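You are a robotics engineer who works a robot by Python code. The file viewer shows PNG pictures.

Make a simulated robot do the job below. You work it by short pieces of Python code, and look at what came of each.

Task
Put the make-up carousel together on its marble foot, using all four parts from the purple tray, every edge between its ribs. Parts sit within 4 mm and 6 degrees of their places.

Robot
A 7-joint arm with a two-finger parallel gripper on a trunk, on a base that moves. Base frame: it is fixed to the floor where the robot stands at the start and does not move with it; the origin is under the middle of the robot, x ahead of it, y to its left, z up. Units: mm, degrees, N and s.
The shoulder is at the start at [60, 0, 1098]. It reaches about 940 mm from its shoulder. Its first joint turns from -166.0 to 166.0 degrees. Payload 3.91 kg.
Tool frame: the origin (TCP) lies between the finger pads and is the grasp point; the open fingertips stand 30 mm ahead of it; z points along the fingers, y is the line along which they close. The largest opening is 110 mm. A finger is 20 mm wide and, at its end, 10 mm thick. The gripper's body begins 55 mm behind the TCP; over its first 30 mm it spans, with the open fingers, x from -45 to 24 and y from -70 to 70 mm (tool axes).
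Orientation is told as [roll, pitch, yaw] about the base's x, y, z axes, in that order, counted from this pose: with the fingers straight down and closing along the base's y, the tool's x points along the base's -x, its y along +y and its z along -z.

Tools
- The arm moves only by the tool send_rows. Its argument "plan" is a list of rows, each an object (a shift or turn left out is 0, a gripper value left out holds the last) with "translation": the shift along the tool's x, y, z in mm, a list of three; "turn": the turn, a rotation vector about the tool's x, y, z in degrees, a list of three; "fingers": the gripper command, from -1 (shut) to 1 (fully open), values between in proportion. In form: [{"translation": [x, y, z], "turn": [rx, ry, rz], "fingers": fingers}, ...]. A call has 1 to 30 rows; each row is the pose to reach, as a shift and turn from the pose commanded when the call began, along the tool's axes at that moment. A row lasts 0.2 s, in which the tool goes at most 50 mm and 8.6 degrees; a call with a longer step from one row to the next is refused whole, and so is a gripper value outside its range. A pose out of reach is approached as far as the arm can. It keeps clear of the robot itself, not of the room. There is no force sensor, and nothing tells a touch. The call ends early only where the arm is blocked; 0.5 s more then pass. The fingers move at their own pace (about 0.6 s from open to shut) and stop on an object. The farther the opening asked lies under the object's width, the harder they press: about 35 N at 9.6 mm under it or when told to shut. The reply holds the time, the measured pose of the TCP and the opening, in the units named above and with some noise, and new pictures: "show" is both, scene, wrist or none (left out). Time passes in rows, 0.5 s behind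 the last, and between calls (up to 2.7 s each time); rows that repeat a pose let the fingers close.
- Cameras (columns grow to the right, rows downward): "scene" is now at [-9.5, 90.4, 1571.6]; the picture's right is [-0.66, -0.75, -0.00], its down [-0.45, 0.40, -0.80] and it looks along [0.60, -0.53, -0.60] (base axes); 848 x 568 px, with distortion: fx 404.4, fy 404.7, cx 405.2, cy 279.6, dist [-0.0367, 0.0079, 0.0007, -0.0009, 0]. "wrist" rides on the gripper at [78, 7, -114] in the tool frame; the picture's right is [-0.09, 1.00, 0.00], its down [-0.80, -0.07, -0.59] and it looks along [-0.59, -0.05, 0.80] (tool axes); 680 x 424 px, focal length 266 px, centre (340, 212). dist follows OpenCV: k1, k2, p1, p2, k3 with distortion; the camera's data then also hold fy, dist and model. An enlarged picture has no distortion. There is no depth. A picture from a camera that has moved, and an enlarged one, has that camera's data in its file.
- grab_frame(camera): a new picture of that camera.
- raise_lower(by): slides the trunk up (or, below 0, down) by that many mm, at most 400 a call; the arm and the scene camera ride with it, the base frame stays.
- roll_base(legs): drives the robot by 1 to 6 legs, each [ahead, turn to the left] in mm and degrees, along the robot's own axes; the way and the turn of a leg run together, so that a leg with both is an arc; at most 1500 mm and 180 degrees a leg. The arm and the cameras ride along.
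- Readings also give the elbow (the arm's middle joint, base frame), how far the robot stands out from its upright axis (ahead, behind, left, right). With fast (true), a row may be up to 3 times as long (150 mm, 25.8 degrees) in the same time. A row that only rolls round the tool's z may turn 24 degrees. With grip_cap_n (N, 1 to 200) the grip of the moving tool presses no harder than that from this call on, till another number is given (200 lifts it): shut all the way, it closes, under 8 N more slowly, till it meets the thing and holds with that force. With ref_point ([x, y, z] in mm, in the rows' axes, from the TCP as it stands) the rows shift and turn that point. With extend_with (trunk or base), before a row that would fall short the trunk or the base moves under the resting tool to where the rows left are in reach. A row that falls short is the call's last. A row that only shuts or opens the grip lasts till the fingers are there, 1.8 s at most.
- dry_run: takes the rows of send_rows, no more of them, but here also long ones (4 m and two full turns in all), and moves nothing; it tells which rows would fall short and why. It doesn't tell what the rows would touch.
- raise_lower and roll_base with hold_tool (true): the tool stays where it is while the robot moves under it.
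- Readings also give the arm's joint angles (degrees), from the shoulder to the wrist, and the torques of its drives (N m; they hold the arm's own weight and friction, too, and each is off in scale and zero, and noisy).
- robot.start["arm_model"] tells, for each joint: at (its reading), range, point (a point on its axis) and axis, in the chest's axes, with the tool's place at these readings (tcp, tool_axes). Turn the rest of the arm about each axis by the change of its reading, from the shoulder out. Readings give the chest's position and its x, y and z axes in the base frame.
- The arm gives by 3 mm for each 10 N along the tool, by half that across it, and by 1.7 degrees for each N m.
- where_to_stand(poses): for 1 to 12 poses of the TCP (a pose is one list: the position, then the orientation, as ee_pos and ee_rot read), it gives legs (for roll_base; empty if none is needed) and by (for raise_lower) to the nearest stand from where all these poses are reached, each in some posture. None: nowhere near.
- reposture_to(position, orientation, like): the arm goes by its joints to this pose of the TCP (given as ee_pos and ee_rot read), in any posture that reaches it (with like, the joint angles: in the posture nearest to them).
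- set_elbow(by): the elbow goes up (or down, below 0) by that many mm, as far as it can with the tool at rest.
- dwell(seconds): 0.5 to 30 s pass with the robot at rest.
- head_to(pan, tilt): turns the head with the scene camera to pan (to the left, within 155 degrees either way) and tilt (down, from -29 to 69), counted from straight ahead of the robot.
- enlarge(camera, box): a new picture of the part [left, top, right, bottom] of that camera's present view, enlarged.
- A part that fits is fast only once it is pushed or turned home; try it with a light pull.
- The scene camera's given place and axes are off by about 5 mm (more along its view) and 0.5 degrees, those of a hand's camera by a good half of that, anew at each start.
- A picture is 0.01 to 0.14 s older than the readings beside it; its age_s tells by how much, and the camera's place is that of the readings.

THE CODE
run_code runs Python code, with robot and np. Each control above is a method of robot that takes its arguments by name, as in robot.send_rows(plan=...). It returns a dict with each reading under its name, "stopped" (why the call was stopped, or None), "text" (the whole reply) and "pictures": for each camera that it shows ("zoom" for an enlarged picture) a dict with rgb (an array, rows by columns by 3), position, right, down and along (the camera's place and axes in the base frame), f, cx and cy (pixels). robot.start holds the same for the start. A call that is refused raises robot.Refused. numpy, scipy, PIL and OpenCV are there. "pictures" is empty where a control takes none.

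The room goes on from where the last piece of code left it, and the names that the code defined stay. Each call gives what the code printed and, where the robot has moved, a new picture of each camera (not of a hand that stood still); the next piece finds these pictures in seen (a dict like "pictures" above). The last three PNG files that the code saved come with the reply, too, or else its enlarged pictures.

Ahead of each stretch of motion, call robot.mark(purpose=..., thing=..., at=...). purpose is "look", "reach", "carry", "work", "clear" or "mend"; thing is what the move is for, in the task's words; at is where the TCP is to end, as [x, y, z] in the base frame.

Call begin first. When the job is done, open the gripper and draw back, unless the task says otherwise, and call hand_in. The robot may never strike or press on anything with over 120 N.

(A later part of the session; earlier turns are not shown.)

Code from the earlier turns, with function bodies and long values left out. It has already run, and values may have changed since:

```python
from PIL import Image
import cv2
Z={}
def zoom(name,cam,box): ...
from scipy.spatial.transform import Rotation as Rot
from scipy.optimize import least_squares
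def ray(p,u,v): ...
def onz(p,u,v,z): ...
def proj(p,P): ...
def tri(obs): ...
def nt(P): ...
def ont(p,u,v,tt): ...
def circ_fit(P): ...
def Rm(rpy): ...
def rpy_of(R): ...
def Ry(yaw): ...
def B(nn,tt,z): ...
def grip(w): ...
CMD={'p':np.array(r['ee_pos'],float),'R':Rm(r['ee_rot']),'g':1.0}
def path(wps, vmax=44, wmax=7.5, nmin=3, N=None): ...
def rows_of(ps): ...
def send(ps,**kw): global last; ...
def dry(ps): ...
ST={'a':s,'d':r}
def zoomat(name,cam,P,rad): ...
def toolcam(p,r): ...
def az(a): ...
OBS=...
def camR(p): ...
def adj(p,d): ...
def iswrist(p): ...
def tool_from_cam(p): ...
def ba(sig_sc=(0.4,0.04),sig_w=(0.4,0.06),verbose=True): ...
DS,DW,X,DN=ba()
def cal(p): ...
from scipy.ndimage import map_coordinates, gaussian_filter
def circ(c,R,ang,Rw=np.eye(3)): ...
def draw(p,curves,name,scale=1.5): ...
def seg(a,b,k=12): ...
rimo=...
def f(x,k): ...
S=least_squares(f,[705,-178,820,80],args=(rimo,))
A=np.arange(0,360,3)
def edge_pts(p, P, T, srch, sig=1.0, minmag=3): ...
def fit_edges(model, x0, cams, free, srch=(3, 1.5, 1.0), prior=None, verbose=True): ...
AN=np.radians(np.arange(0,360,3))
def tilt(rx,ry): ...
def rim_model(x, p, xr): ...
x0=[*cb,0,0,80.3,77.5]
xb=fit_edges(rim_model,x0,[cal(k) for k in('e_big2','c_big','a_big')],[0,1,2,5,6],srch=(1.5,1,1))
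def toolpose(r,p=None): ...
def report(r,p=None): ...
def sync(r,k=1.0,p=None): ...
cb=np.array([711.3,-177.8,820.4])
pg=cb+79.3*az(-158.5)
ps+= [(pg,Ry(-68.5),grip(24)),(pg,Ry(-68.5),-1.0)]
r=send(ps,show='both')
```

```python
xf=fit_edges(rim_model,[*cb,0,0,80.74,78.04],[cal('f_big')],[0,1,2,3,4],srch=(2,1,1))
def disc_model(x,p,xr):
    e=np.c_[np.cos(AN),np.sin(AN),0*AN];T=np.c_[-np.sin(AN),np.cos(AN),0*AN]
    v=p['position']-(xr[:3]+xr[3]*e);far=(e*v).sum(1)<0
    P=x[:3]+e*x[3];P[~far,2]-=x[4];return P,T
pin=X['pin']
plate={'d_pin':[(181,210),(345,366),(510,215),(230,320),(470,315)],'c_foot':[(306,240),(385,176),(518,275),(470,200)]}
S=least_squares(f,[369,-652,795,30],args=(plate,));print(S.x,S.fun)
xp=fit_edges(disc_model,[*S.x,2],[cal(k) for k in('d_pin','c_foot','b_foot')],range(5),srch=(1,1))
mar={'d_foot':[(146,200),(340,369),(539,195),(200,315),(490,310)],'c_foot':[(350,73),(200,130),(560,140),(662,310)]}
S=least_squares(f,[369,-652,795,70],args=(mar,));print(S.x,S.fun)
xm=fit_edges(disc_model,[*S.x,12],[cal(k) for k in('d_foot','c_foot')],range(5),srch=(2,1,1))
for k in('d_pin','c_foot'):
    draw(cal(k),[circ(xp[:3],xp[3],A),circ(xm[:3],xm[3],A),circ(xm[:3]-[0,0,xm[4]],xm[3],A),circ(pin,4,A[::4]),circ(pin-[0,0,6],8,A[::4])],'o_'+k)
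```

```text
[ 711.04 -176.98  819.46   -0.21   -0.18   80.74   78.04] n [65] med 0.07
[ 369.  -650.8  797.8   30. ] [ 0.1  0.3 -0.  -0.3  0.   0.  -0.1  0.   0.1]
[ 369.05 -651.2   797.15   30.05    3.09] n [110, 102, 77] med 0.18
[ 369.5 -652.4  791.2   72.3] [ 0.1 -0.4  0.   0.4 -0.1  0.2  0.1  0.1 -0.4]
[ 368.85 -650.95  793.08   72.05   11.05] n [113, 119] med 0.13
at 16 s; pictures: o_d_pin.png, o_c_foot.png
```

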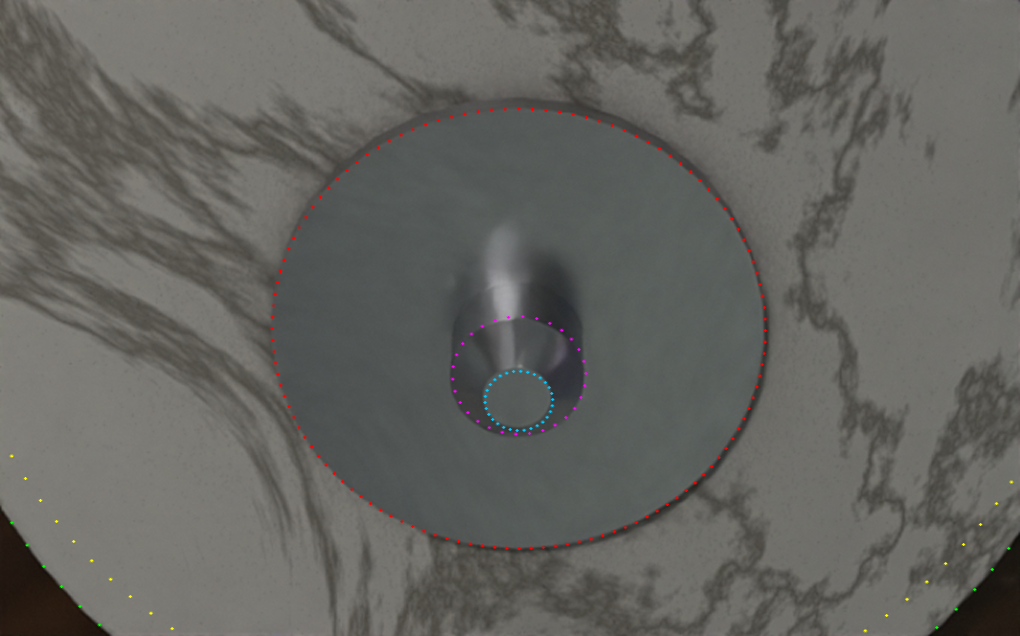

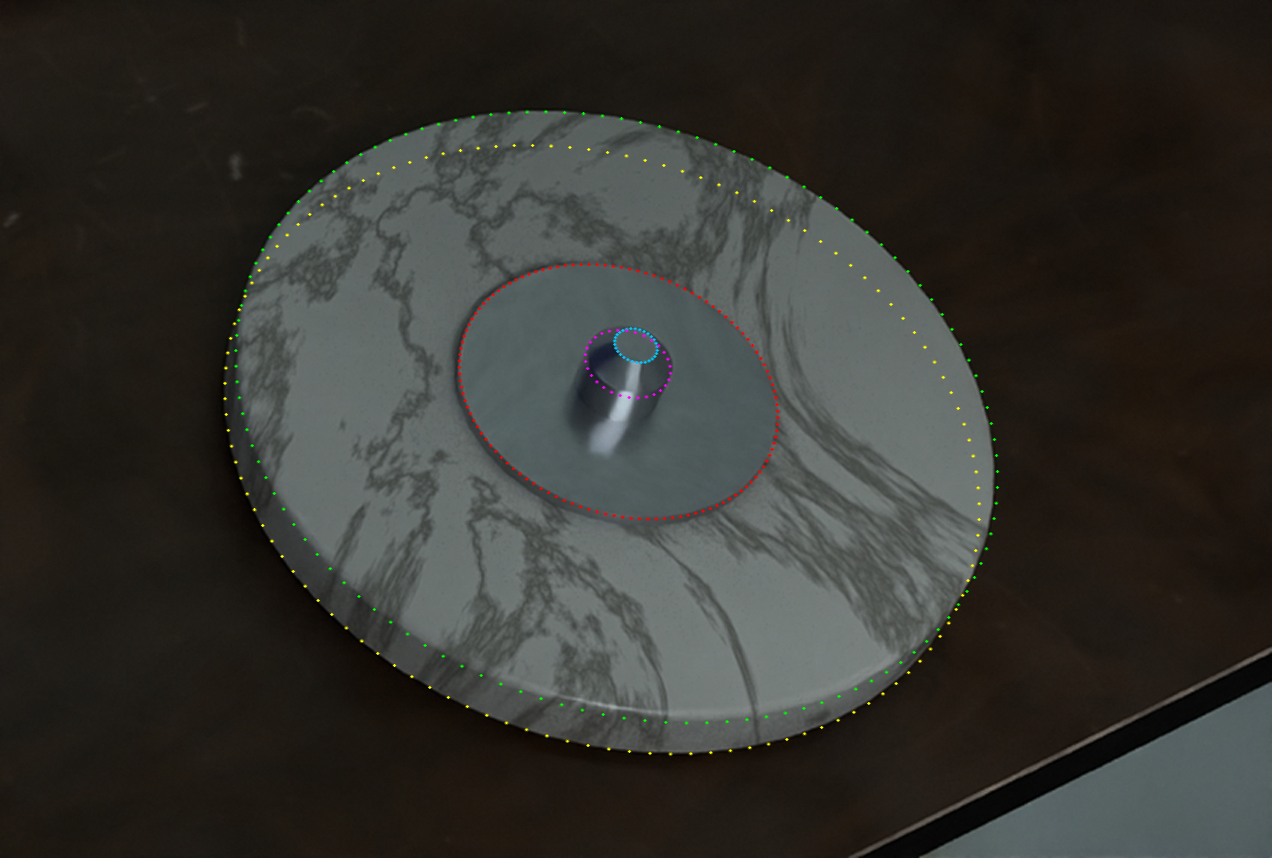

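```python
PIN=np.array([369.1,-651.4,797.])
ph=PIN-79.3*az(55);ph[2]=879
ps=path([(pg+[-2,0,42],Ry(-68.5)),(B(592,-12,962),Ry(-63)),(B(535,190,962),Ry(-52)),(ph+[25,50,40],Ry(-37)),(ph,Ry(-35))],vmax=38)
print(len(ps))
robot.mark(purpose='carry',thing='big dish onto the marble foot',at=[round(ph[0]),round(ph[1]),849])
r=send(ps,show='both');ST['g']=r;report(r)
zoom('g_big','wrist',[300,0,680,260]);zoomat('g_s','scene',PIN+[0,0,45],105);
```

```text
23
rows 23 stopped None t 20.9 pos [321.6, -718.2, 880.5] rot [-0.3, 0.0, -35.2] w 1.2 err [-2.  -1.8  1.5] [-0.3  0.  -0.2]
 q [26.0, 47.8, 15.7, 93.8, -18.0, 40.8, -24.0] tau [0.44, -22.65, 0.65, -6.17, 0.05, 0.02, 0.15] elbow [199.1, -488.6, 1327.0] chest [124.8, -135.8, 1098.2]
cam-tool [ 322.6  -715.96  880.53] [ -0.16  -0.01 -35.08] -cmd [-1.01  0.4   1.53] [-0.14  0.08 -0.08]
g_big {'f': 434.5, 'cx': 125.5, 'cy': 345.7} (424, 680, 3)
g_s {'f': 2342.8, 'cx': -393.5, 'cy': 234.3} (572, 848, 3)
at 21 s; pictures: scene, wrist, g_big.png, g_s.png
```

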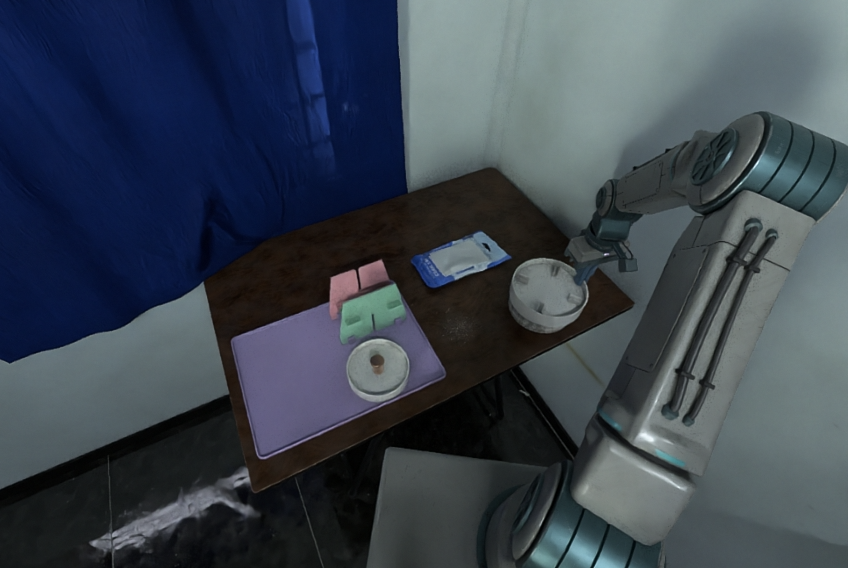

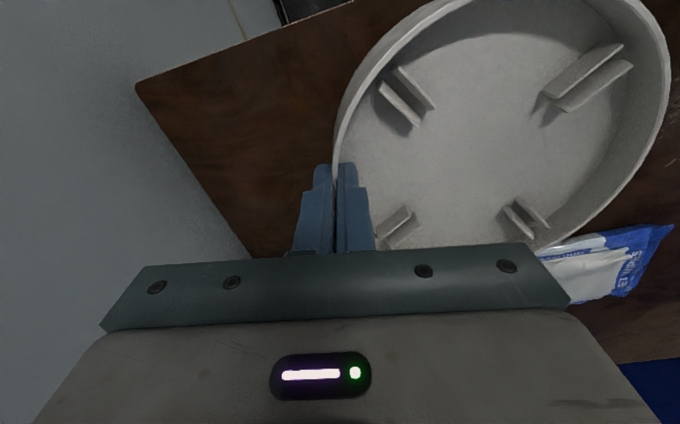

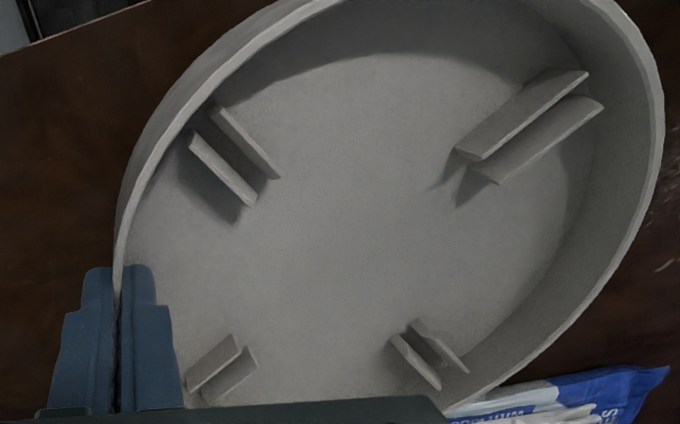

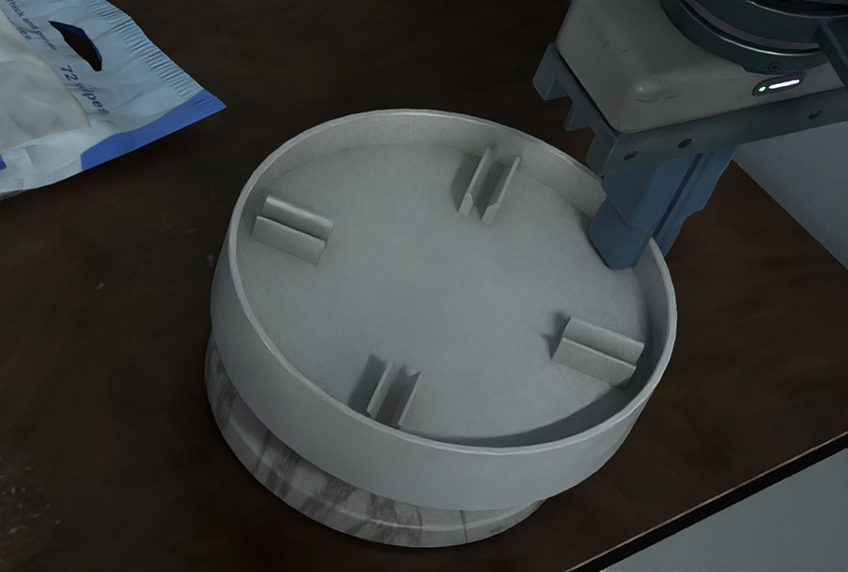

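```python
x0=[369,-651,865,0,0,80.74,78.04]
xg=fit_edges(rim_model,x0,[cal('g_big')],[0,1,2,3,4],srch=(2,1,1))
xs=fit_edges(rim_model,xg,[cal('g_s')],[0,1,2],srch=(2,1,1))
xs=fit_edges(rim_model,xg,[cal('g_s')],[0,1,2,3,4],srch=(2,1,1))
xj=fit_edges(rim_model,xg,[cal('g_s'),cal('g_big')],[0,1,2,3,4],srch=(1,1))
for st,x in(('f',xf),('g',xg)):
    pc,Rc=toolpose(ST[st]);print(Rc.T@(x[:3]-pc),Rc.T@tilt(x[3],x[4])[:,2]*57.3)
for k in('c_foot','d_hand','d_foot'): fit_edges(disc_model,xm,[cal(k)],[0,1],srch=(2,1,1))
print(Z['c_foot']['position'],Z['d_hand']['position'],Z['e_hs']['position'],Z['g_s']['position'])
draw(cal('g_s'),[circ(xj[:3],80.7,A),circ(xj[:3]-[0,0,37.2],80.7,A),circ(xm[:3],xm[3],A),circ(xm[:3]-[0,0,xm[4]],xm[3],A)],'o_g')
```

```text
[ 366.32 -647.85  866.32   -4.28   -0.86   80.74   78.04] n [40] med 0.22
[ 366.29 -651.89  862.84   -4.28   -0.86   80.74   78.04] n [64] med 0.24
[ 365.83 -645.04  867.82   -1.15    1.24   80.74   78.04] n [101] med 0.15
[ 366.09 -648.55  864.93   -2.65   -0.27   80.74   78.04] n [54, 46] med 0.27
[ 1.8 78.8 16.1] [  0.2   0.1 -57.3]
[ 3.4 80.9 14. ] [  3.1   2.8 -57.1]
[ 369.27 -650.88  793.08   72.05   11.05] n [119] med 0.12
[ 368.92 -650.9   793.08   72.05   11.05] n [77] med 0.14
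[ 368.67 -650.97  793.08   72.05   11.05] n [112] med 0.11
[ 260.7  -50.4 1549.7] [ 260.8  -50.  1549.9] [ 261.   -49.9 1549.7] [ 260.9  -50.1 1550.1]
at 21 s; pictures: o_g.png
```

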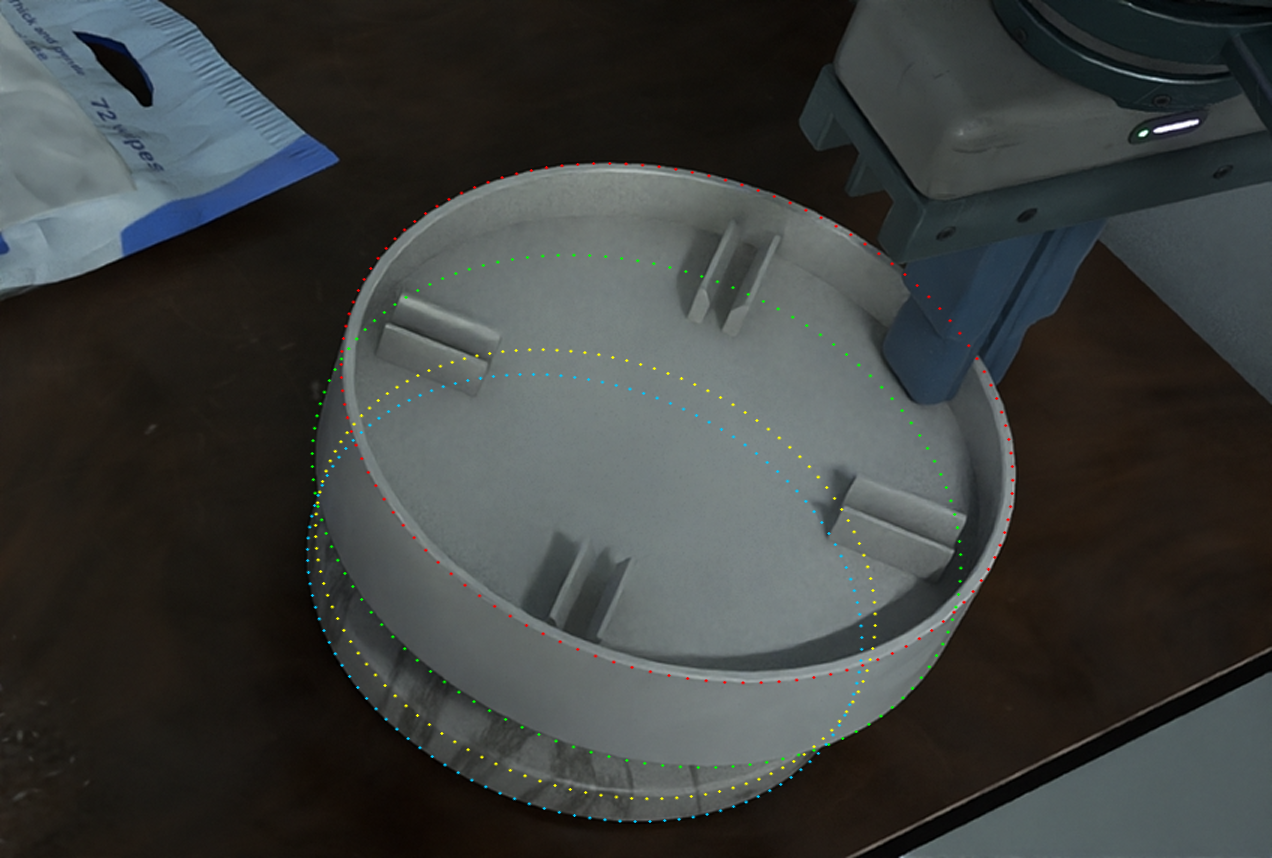

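```python
def carry_pose(x,r0,r1):
    p0,Ra=toolpose(r0);p1,Rb=toolpose(r1);D=Rb@Ra.T
    nz=D@tilt(x[3],x[4])[:,2];y=np.array(x,float);y[:3]=p1+D@(x[:3]-p0);y[3]=np.degrees(-nz[1]);y[4]=np.degrees(nz[0]);return y
x0=carry_pose(xf,ST['f'],ST['g']);print(x0)
xg=fit_edges(rim_model,x0,[cal('g_big')],[0,1,2,3,4],srch=(1.2,1,1))
xs=fit_edges(rim_model,xg,[cal('g_s')],[0,1],srch=(2,1.5,1,1))
xs=fit_edges(rim_model,xs,[cal('g_s')],[0,1,2,3,4],srch=(1,1))
pc,Rc=toolpose(ST['g']);print(Rc.T@(xg[:3]-pc),Rc.T@tilt(xg[3],xg[4])[:,2]*57.3)
for k,x in(('g_s',xs),('g_big',xg)):
    Rw=tilt(x[3],x[4]);draw(cal(k),[circ(x[:3],80.7,A,Rw),circ(x[:3],78,A,Rw),circ(x[:3]-37.2*Rw[:,2],80.7,A,Rw),circ(x[:3]-18*Rw[:,2],78,A,Rw)],'o_'+k)
```

```text
[ 366.4 -650.5  864.2   -0.3    0.    80.7   78. ]
[ 366.1  -650.    863.71   -0.41    0.23   80.74   78.04] n [67] med 0.09
[ 365.96 -650.21  863.71   -0.41    0.23   80.74   78.04] n [113] med 0.12
[ 365.96 -650.12  863.8    -0.28    0.49   80.74   78.04] n [113] med 0.06
[ 2.3 79.  16.6] [  0.    0.3 -57.3]
at 21 s; pictures: o_g_s.png, o_g_big.png
```

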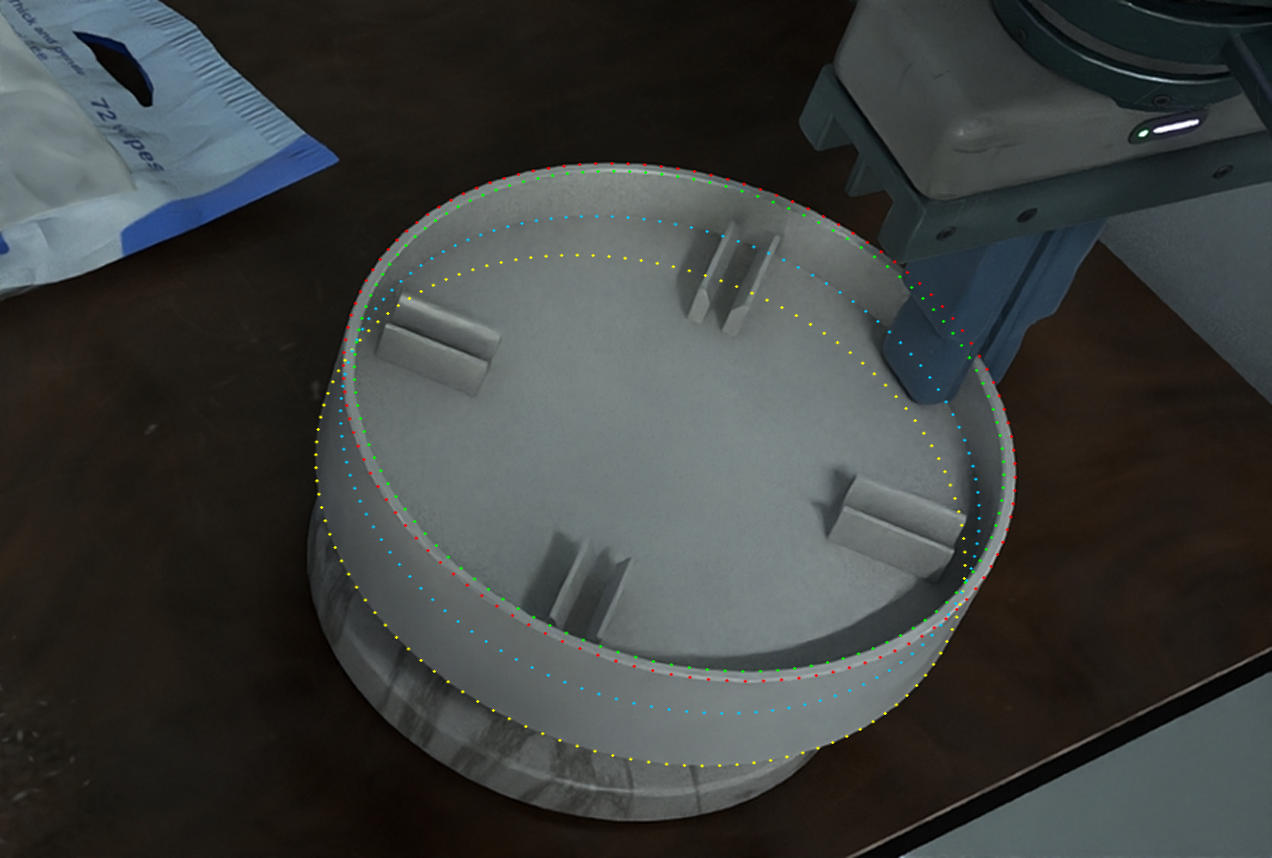

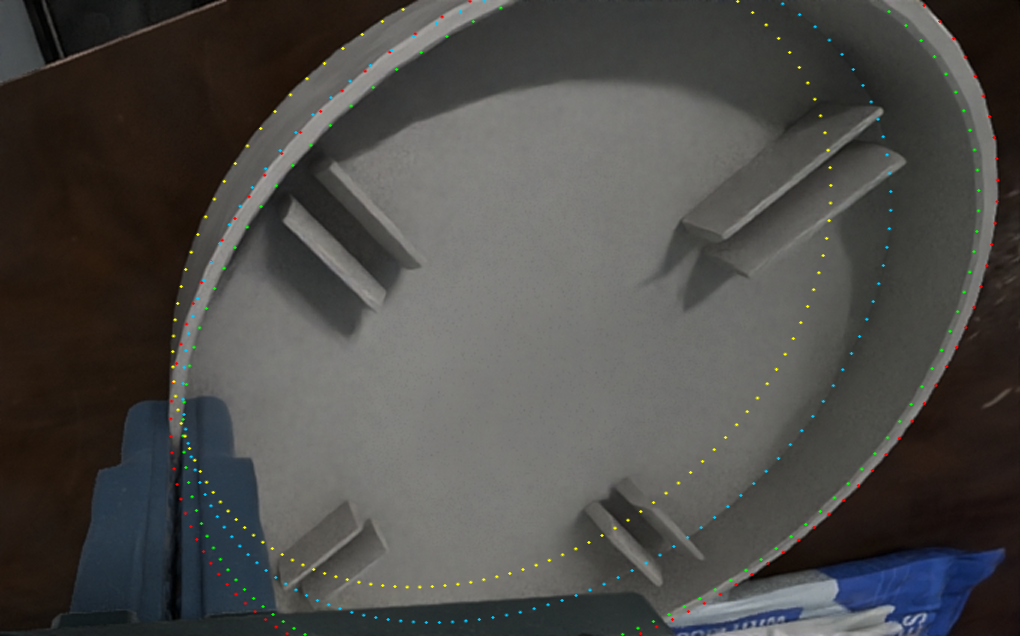

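```python
p1=CMD['p']+[3.35,-0.9,-10];p2=CMD['p']+[3.35,-0.9,-30]
ps=path([(p1,None),(p2,None)],vmax=6)
r=send(ps,show='both');ST['h']=r;report(r)
zoom('h_big','wrist',[300,0,680,260]);zoomat('h_s','scene',PIN+[0,0,25],105);
x0=carry_pose(xg,ST['g'],ST['h']);print(x0)
xh=fit_edges(rim_model,x0,[cal('h_big')],[0,1,2,3,4],srch=(1.2,1,1))
xs=fit_edges(rim_model,xh,[cal('h_s')],[0,1],srch=(2,1.5,1,1))
xs=fit_edges(rim_model,xs,[cal('h_s')],[0,1,2,3,4],srch=(1,1))
pc,Rc=toolpose(ST['h']);print(Rc.T@(xh[:3]-pc),Rc.T@tilt(xh[3],xh[4])[:,2]*57.3)
```

```text
rows 7 stopped None t 22.6 pos [324.6, -718.1, 851.1] rot [0.1, -0.1, -35.1] w 1.2 err [-2.4 -0.8  2.1] [ 0.1 -0.1 -0.1]
 q [25.1, 51.1, 14.8, 92.9, -18.6, 38.3, -23.4] tau [0.89, -21.55, 1.43, -5.56, 0.19, 0.08, 0.02] elbow [203.1, -500.8, 1309.6] chest [124.6, -135.8, 1098.2]
cam-tool [ 325.83 -717.86  851.11] [  0.03  -0.08 -35.09] -cmd [-1.14 -0.6   2.11] [-0.03 -0.08 -0.09]
h_big {'f': 434.5, 'cx': 125.5, 'cy': 345.7} (424, 680, 3)
h_s {'f': 2393.1, 'cx': -395.8, 'cy': 200.2} (572, 848, 3)
[ 369.4 -651.9  834.5   -0.3    0.1   80.7   78. ]
[ 369.37 -651.89  834.89   -0.     -0.21   80.74   78.04] n [67] med 0.07
[ 369.39 -651.49  834.89   -0.     -0.21   80.74   78.04] n [111] med 0.12
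[ 369.35 -651.03  835.44    0.09    0.14   80.74   78.04] n [111] med 0.06
[ 2.3 79.  16.3] [  0.1  -0.1 -57.3]
at 23 s; pictures: scene, wrist, h_big.png, h_s.png
```

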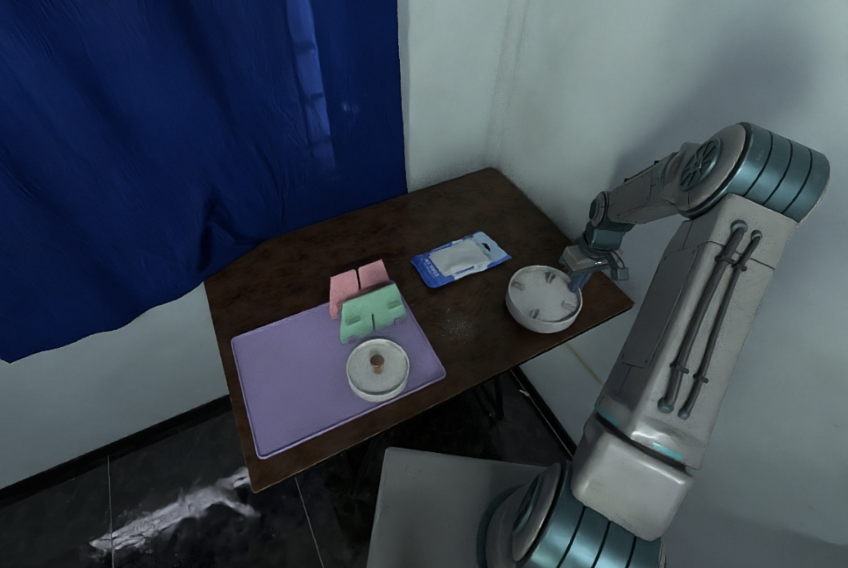

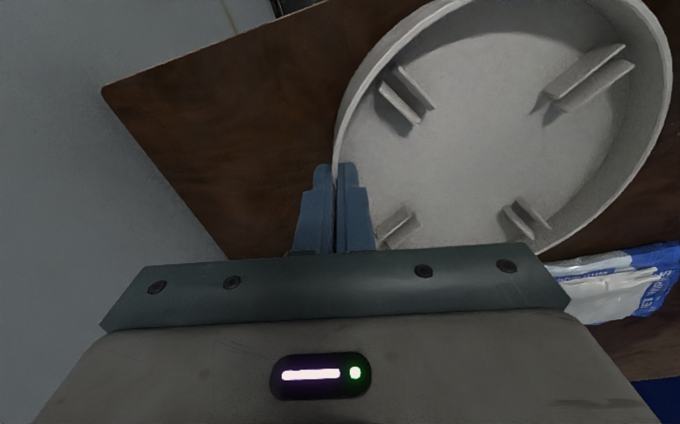

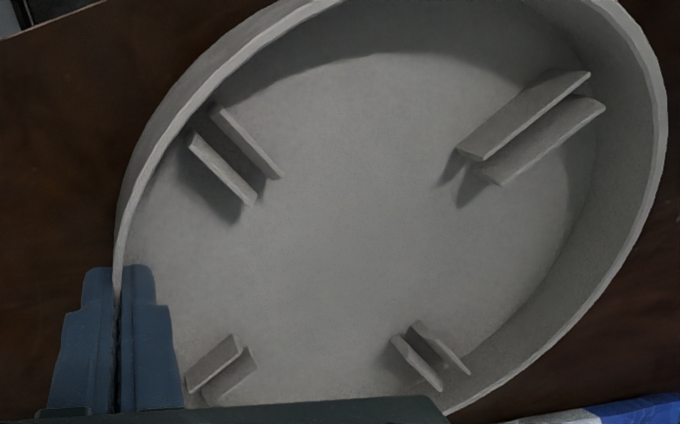

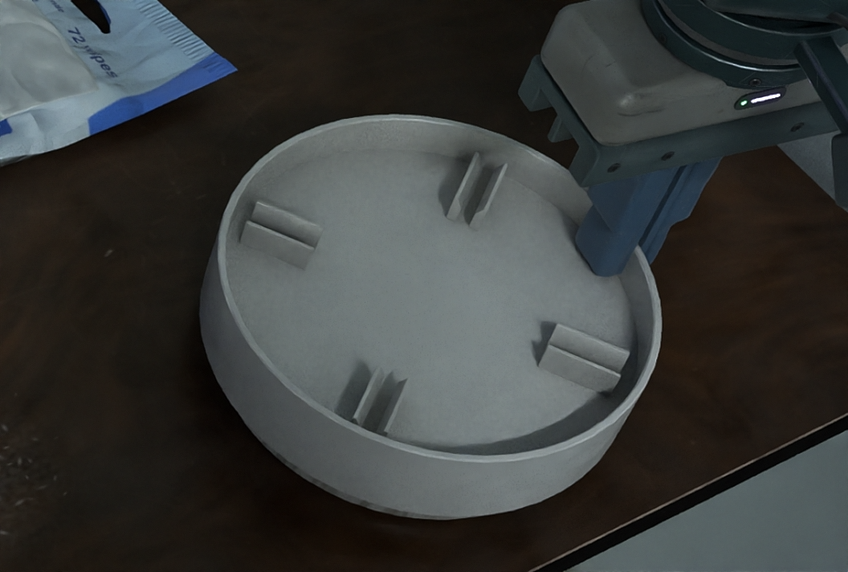

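```python
def pan_frame(x):
    # x: cx,cy,cz(bottom middle),yaw(of the length),lean(about length),pitch(about normal)
    return Rot.from_euler('xyz',[x[4],x[5],x[3]],degrees=True).as_matrix()
def pan_pts(x,L): return x[:3]+np.atleast_2d(L)@pan_frame(x).T
def pan_outline(x,kind):
    wb,wt,H,hv,th,sw,sh=x[6:13]
    E=[((-wt,H),(-10,H)),((10,H),(wt,H)),((wt,H),(wb,hv)),((wb,hv),(wb,0)),((wb,0),(10,0)),((-10,0),(-wb,0)),((-wb,0),(-wb,hv)),((-wb,hv),(-wt,H))]
    if kind=='pink': E+=[((-sw,H-8),(-sw,sh)),((sw,sh),(sw,H-8)),((-sw,sh),(sw,sh))]
    else: E+=[((sw,8),(sw,sh)),((-sw,sh),(-sw,8)),((sw,sh),(-sw,sh))]
    return E
def pan_model(kind,skip=(),step=4.):
    def m(x,p,xr):
        Rr=pan_frame(xr);c=Rr.T@(p['position']-xr[:3]);P=[];T=[]
        for i,((a,b),(ar,br)) in enumerate(zip(pan_outline(x,kind),pan_outline(xr,kind))):
            if i in skip: continue
            a,b,ar,br=map(np.array,(a,b,ar,br));d=br-ar;Ln=np.linalg.norm(d);d=d/Ln;no=np.array([-d[1],d[0]])
            vis=(np.array([c[0],c[2]])-ar)@no>0
            side=np.sign(c[1])*(-1 if vis else 1)
            k=max(2,int(Ln/step));u=(np.arange(k)+.5)/k*.9+.05
            q=a+u[:,None]*(b-a);P.append(np.c_[q[:,0],np.full(k,side*x[10]/2),q[:,1]]);T.append(np.tile([d[0],0,d[1]],(k,1)))
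        return pan_pts(x,np.vstack(P)),np.vstack(T)@Rr.T
    return m
def pan_curves(x,kind):
    return [np.vstack([pan_pts(x,seg([a[0],sd*x[10]/2,a[1]],[b[0],sd*x[10]/2,b[1]],max(3,int(np.hypot(a[0]-b[0],a[1]-b[1])/4)))) for a,b in pan_outline(x,kind)]) for sd in(1,-1)]
gm=(X['gBL']+X['gBR'])/2+2.5*az(-24.7)
xG=np.r_[gm,-114.7,0,0,76.2,56,138.5,20,5,3,70]
xG=fit_edges(pan_model('green'),xG,[cal('a_pan'),cal('c_pan')],[0,1,2,3,4,6,7,8,11,12],srch=(2,1.5,1))
xP=xG.copy();xP[:3]=(X['pTL']+X['pTR'])/2-2.5*az(-24.7);xP[2]=xG[2];xP[4]=0;xP[12]=69
xP=fit_edges(pan_model('pink',skip=(3,4,5)),xP,[cal('a_pan'),cal('c_pan')],[0,1,3,4],srch=(2,1.5,1))
for k in('a_pan','c_pan'): draw(cal(k),pan_curves(xG,'green')+pan_curves(xP,'pink'),'o_'+k)
```

```text
[ 618.32 -356.35  783.36 -114.65    0.54    0.     77.83   55.57  139.67
   20.      5.      3.12   71.19] n [141, 136] med 0.1
[ 681.5  -385.08  783.36 -114.68    0.32    0.     77.83   55.57  139.67
   20.      5.      3.12   69.  ] n [91, 107] med 0.14
at 23 s; pictures: o_a_pan.png, o_c_pan.png
```

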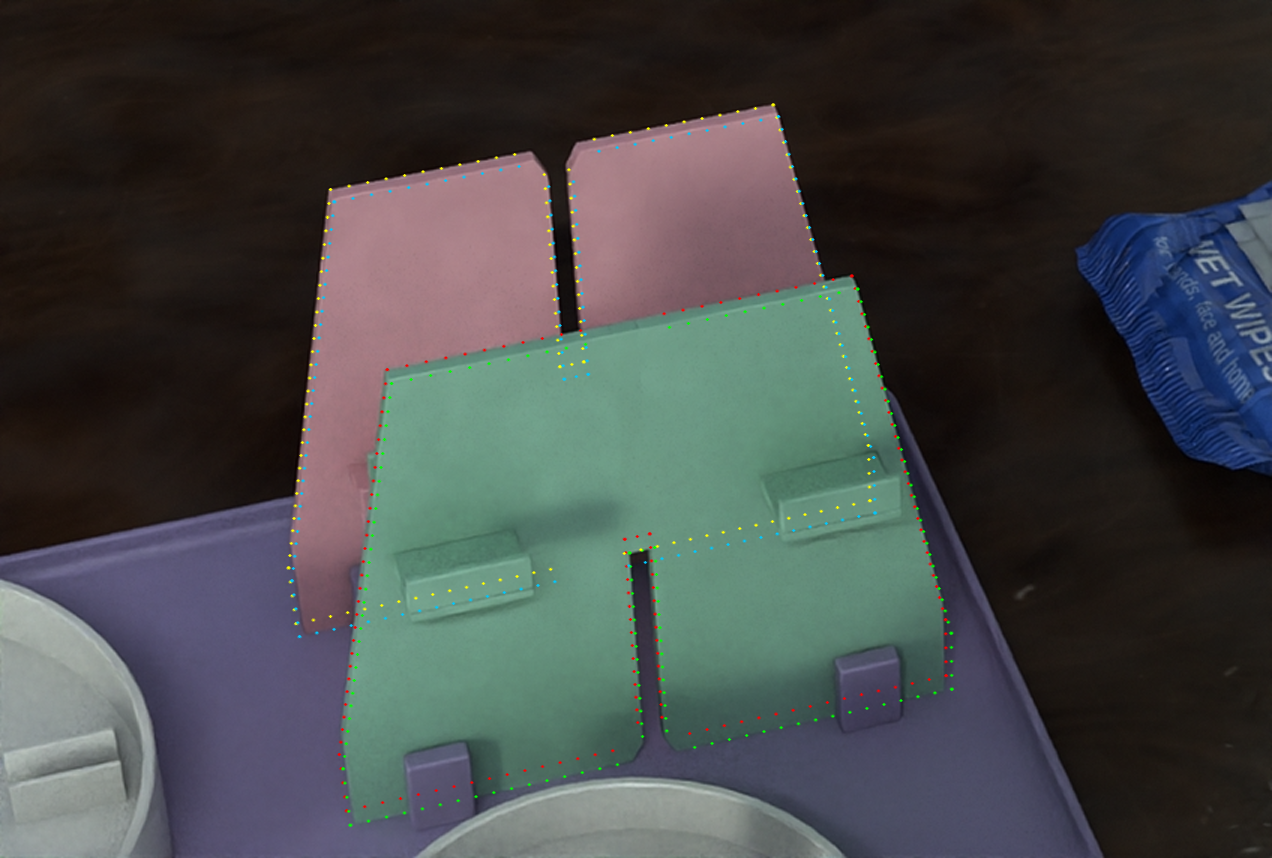

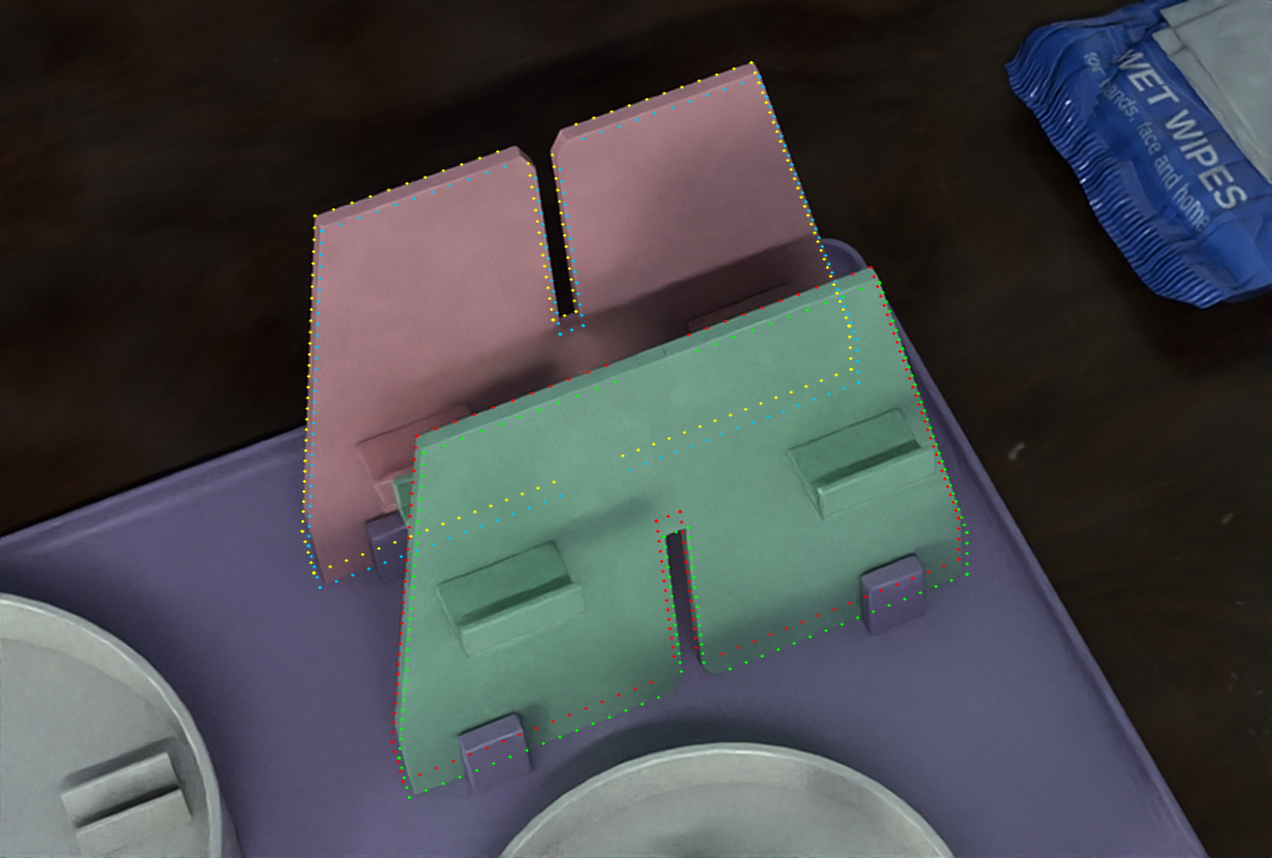

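```python
xG[[6,9,10]]=76.4,26,4.2
xG=fit_edges(pan_model('green'),xG,[cal('a_pan'),cal('c_pan')],[0,1,2,3,6,7,8,9,11,12],srch=(1.2,1,1))
xP[6:12]=xG[6:12];xP[2]=xG[2]
xP=fit_edges(pan_model('pink',skip=(3,4,5)),xP,[cal('a_pan'),cal('c_pan')],[0,1,3,4,12],srch=(1.5,1))
sync(ST['h'],0.6)
pk=pan_pts(xP,[-20,0,xP[8]-5])[0];print(pk)
p0=CMD['p'].copy()
ps=[(p0,CMD['R'],grip(24))]
CMD_g=CMD['g'];CMD['g']=grip(24)
ps+=path([(p0+[0,0,40],None,grip(24)),(B(640,400,975),Ry(-65),grip(30)),(B(750,130,990),Ry(-108),grip(30)),(pk+[0,0,52],Ry(xP[3]),grip(30))],vmax=42)
CMD['g']=CMD_g
print(len(ps))
robot.mark(purpose='clear',thing='big dish',at=(p0+[0,0,40]).round().tolist())
r=send(ps[:1]);
```

```text
[ 618.29 -356.24  782.97 -114.62    0.54    0.     76.23   55.6   140.57
   29.92    4.2     3.01   71.21] n [146, 143] med 0.11
[ 681.42 -385.    782.97 -114.68    0.31    0.     76.23   55.6   140.57
   29.92    4.2     3.01   69.91] n [97, 113] med 0.16
[ 689.1 -366.5  918.5]
18
rows 1 stopped None t 23.2 pos [325.2, -718.2, 849.9] rot [0.1, -0.2, -35.1] w 24.4 err [-1.1 -0.6 -0.4] [ 0.1 -0.1 -0. ]
 q [25.1, 51.2, 14.8, 92.9, -18.6, 38.2, -23.4] tau [0.27, -22.41, 1.32, -5.18, -0.01, 0.07, 0.14] elbow [204.5, -503.1, 1308.4] chest [124.6, -135.7, 1098.2]
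at 23 s; pictures: scene, wrist
```

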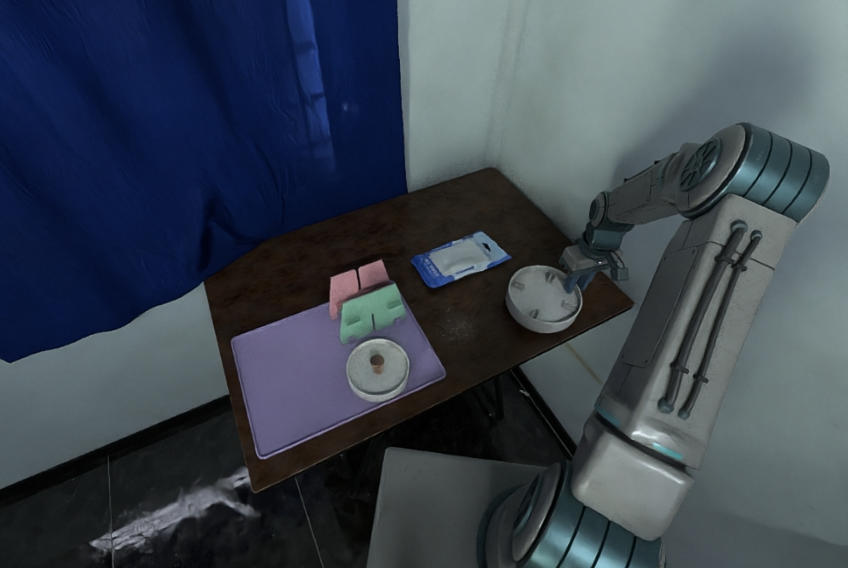

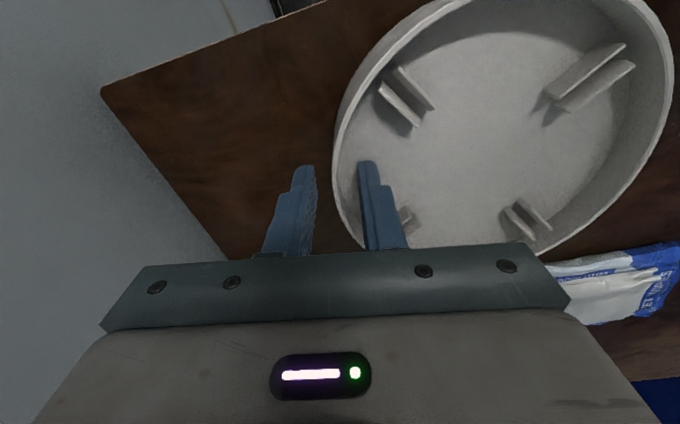

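```python
ST['i']=dict(r,pictures={'wrist':seen['wrist']})
zoom('i_big','wrist',[300,0,680,260]);zoomat('i_s','scene',PIN+[0,0,25],90);
robot.mark(purpose='reach',thing='pink panel',at=pk.round().tolist())
r=send(ps[1:],show='both');ST['j']=r;report(r)
zoom('j_w','wrist',[200,20,480,270]);
```

```text
i_big {'f': 434.5, 'cx': 125.5, 'cy': 345.7} (424, 680, 3)
i_s {'f': 2790.5, 'cx': -531.2, 'cy': 189.6} (572, 848, 3)
rows 17 stopped None t 27.1 pos [688.3, -364.7, 971.3] rot [0.5, -0.2, -114.8] w 29.5 err [-0.8  1.8  0.8] [ 0.5 -0.2 -0.1]
 q [-37.0, 38.6, 3.1, 91.3, -2.8, 49.8, 98.4] tau [1.25, -20.82, -0.68, -6.18, 0.11, -0.06, 0.04] elbow [407.0, -279.0, 1369.5] chest [124.6, -135.7, 1098.7]
cam-tool [ 689.16 -364.53  970.7 ] [   0.45   -0.11 -114.8 ] -cmd [0.06 1.99 0.15] [-0.29 -0.36 -0.12]
j_w {'f': 451.9, 'cx': 340.0, 'cy': 325.6} (424, 680, 3)
at 27 s; pictures: scene, wrist, i_big.png, i_s.png, j_w.png
```

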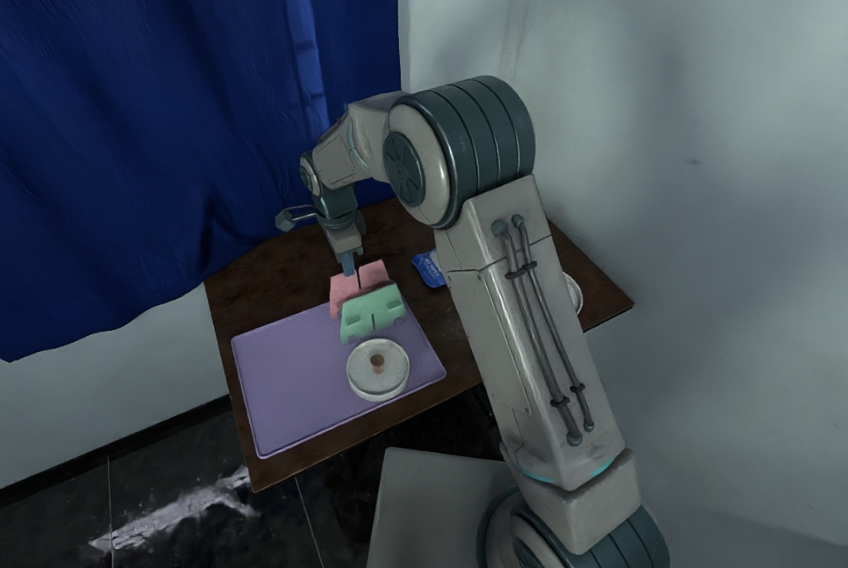

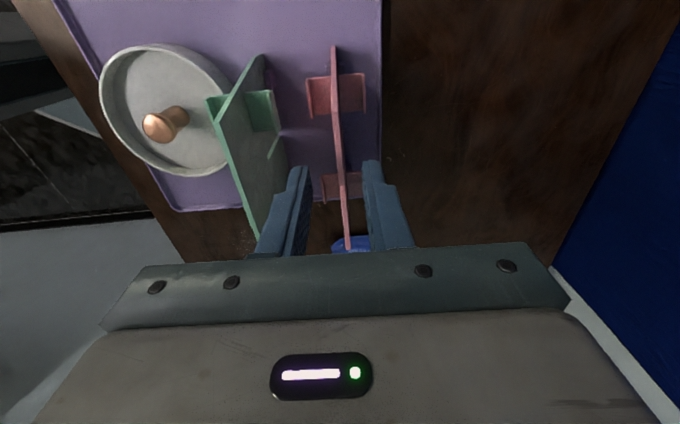

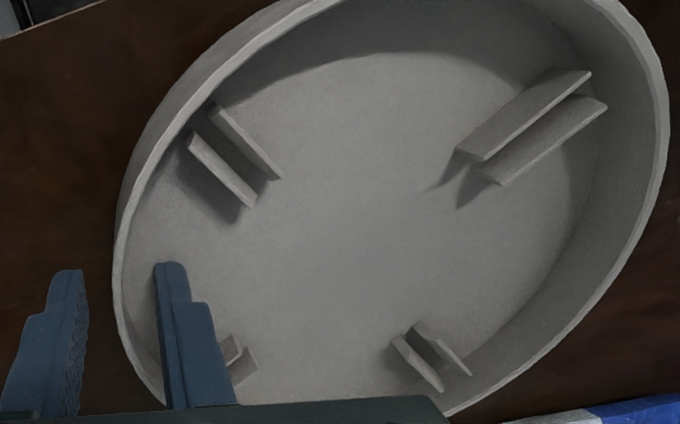

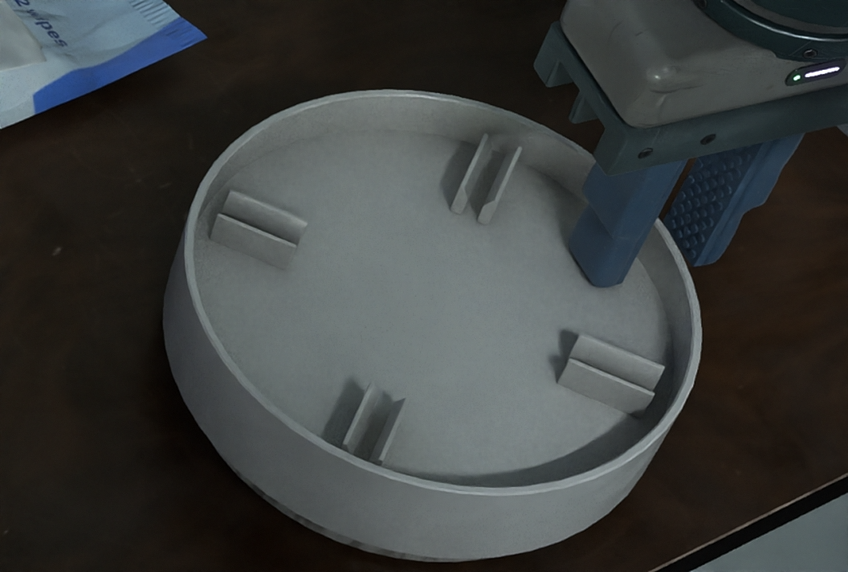

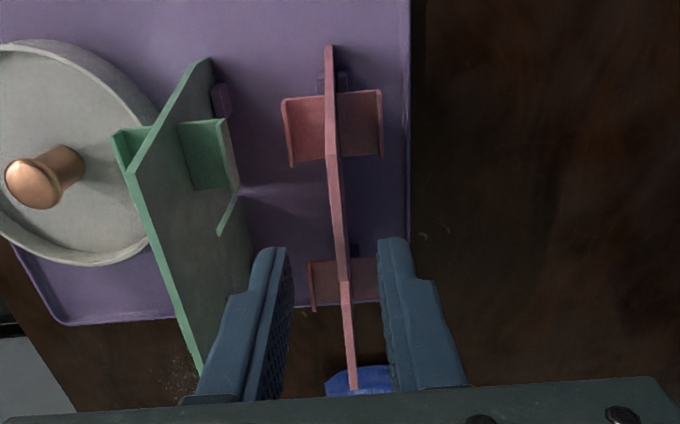

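```python
zoomat('j_s','scene',pk+[0,0,0],75)
xPw=fit_edges(pan_model('pink',skip=(3,4,5,8,9,10)),xP,[cal('j_w')],[0,1,3],srch=(1.5,1),prior=lambda z:[(z[:3]-xP[:3])@az(xP[3])*3])
draw(cal('j_w'),pan_curves(xP,'pink')+pan_curves(xG,'green'),'o_j',2)
def fingers(r,w=None,p=None):
    pc,Rc=toolpose(r,p);w=(w or r['grip_width'])/2+.8
    return [pc+np.vstack([seg([9.5,sg*w,30],[9.5,sg*w,-10]),seg([9.5,sg*w,30],[-9.5,sg*w,30]),seg([-9.5,sg*w,30],[-9.5,sg*w,-10])])@Rc.T for sg in(1,-1)]
pc,Rc=toolpose(ST['j'])
SCR=np.array([[23,y,-63.4] for y in(-45.97,-25.26,25.26,45.97)])
draw(cal('j_s'),fingers(ST['j'])+pan_curves(xP,'pink'),'o_js')
```

```text
j_s {'f': 3081.7, 'cx': 880.1, 'cy': 367.2} (572, 848, 3)
[ 682.5  -385.45  782.97 -114.69    0.31    0.     76.23   55.6   140.57
   29.92    4.2     3.01   69.91] n [75] med 0.17
at 27 s; pictures: j_s.png, o_j.png, o_js.png
```

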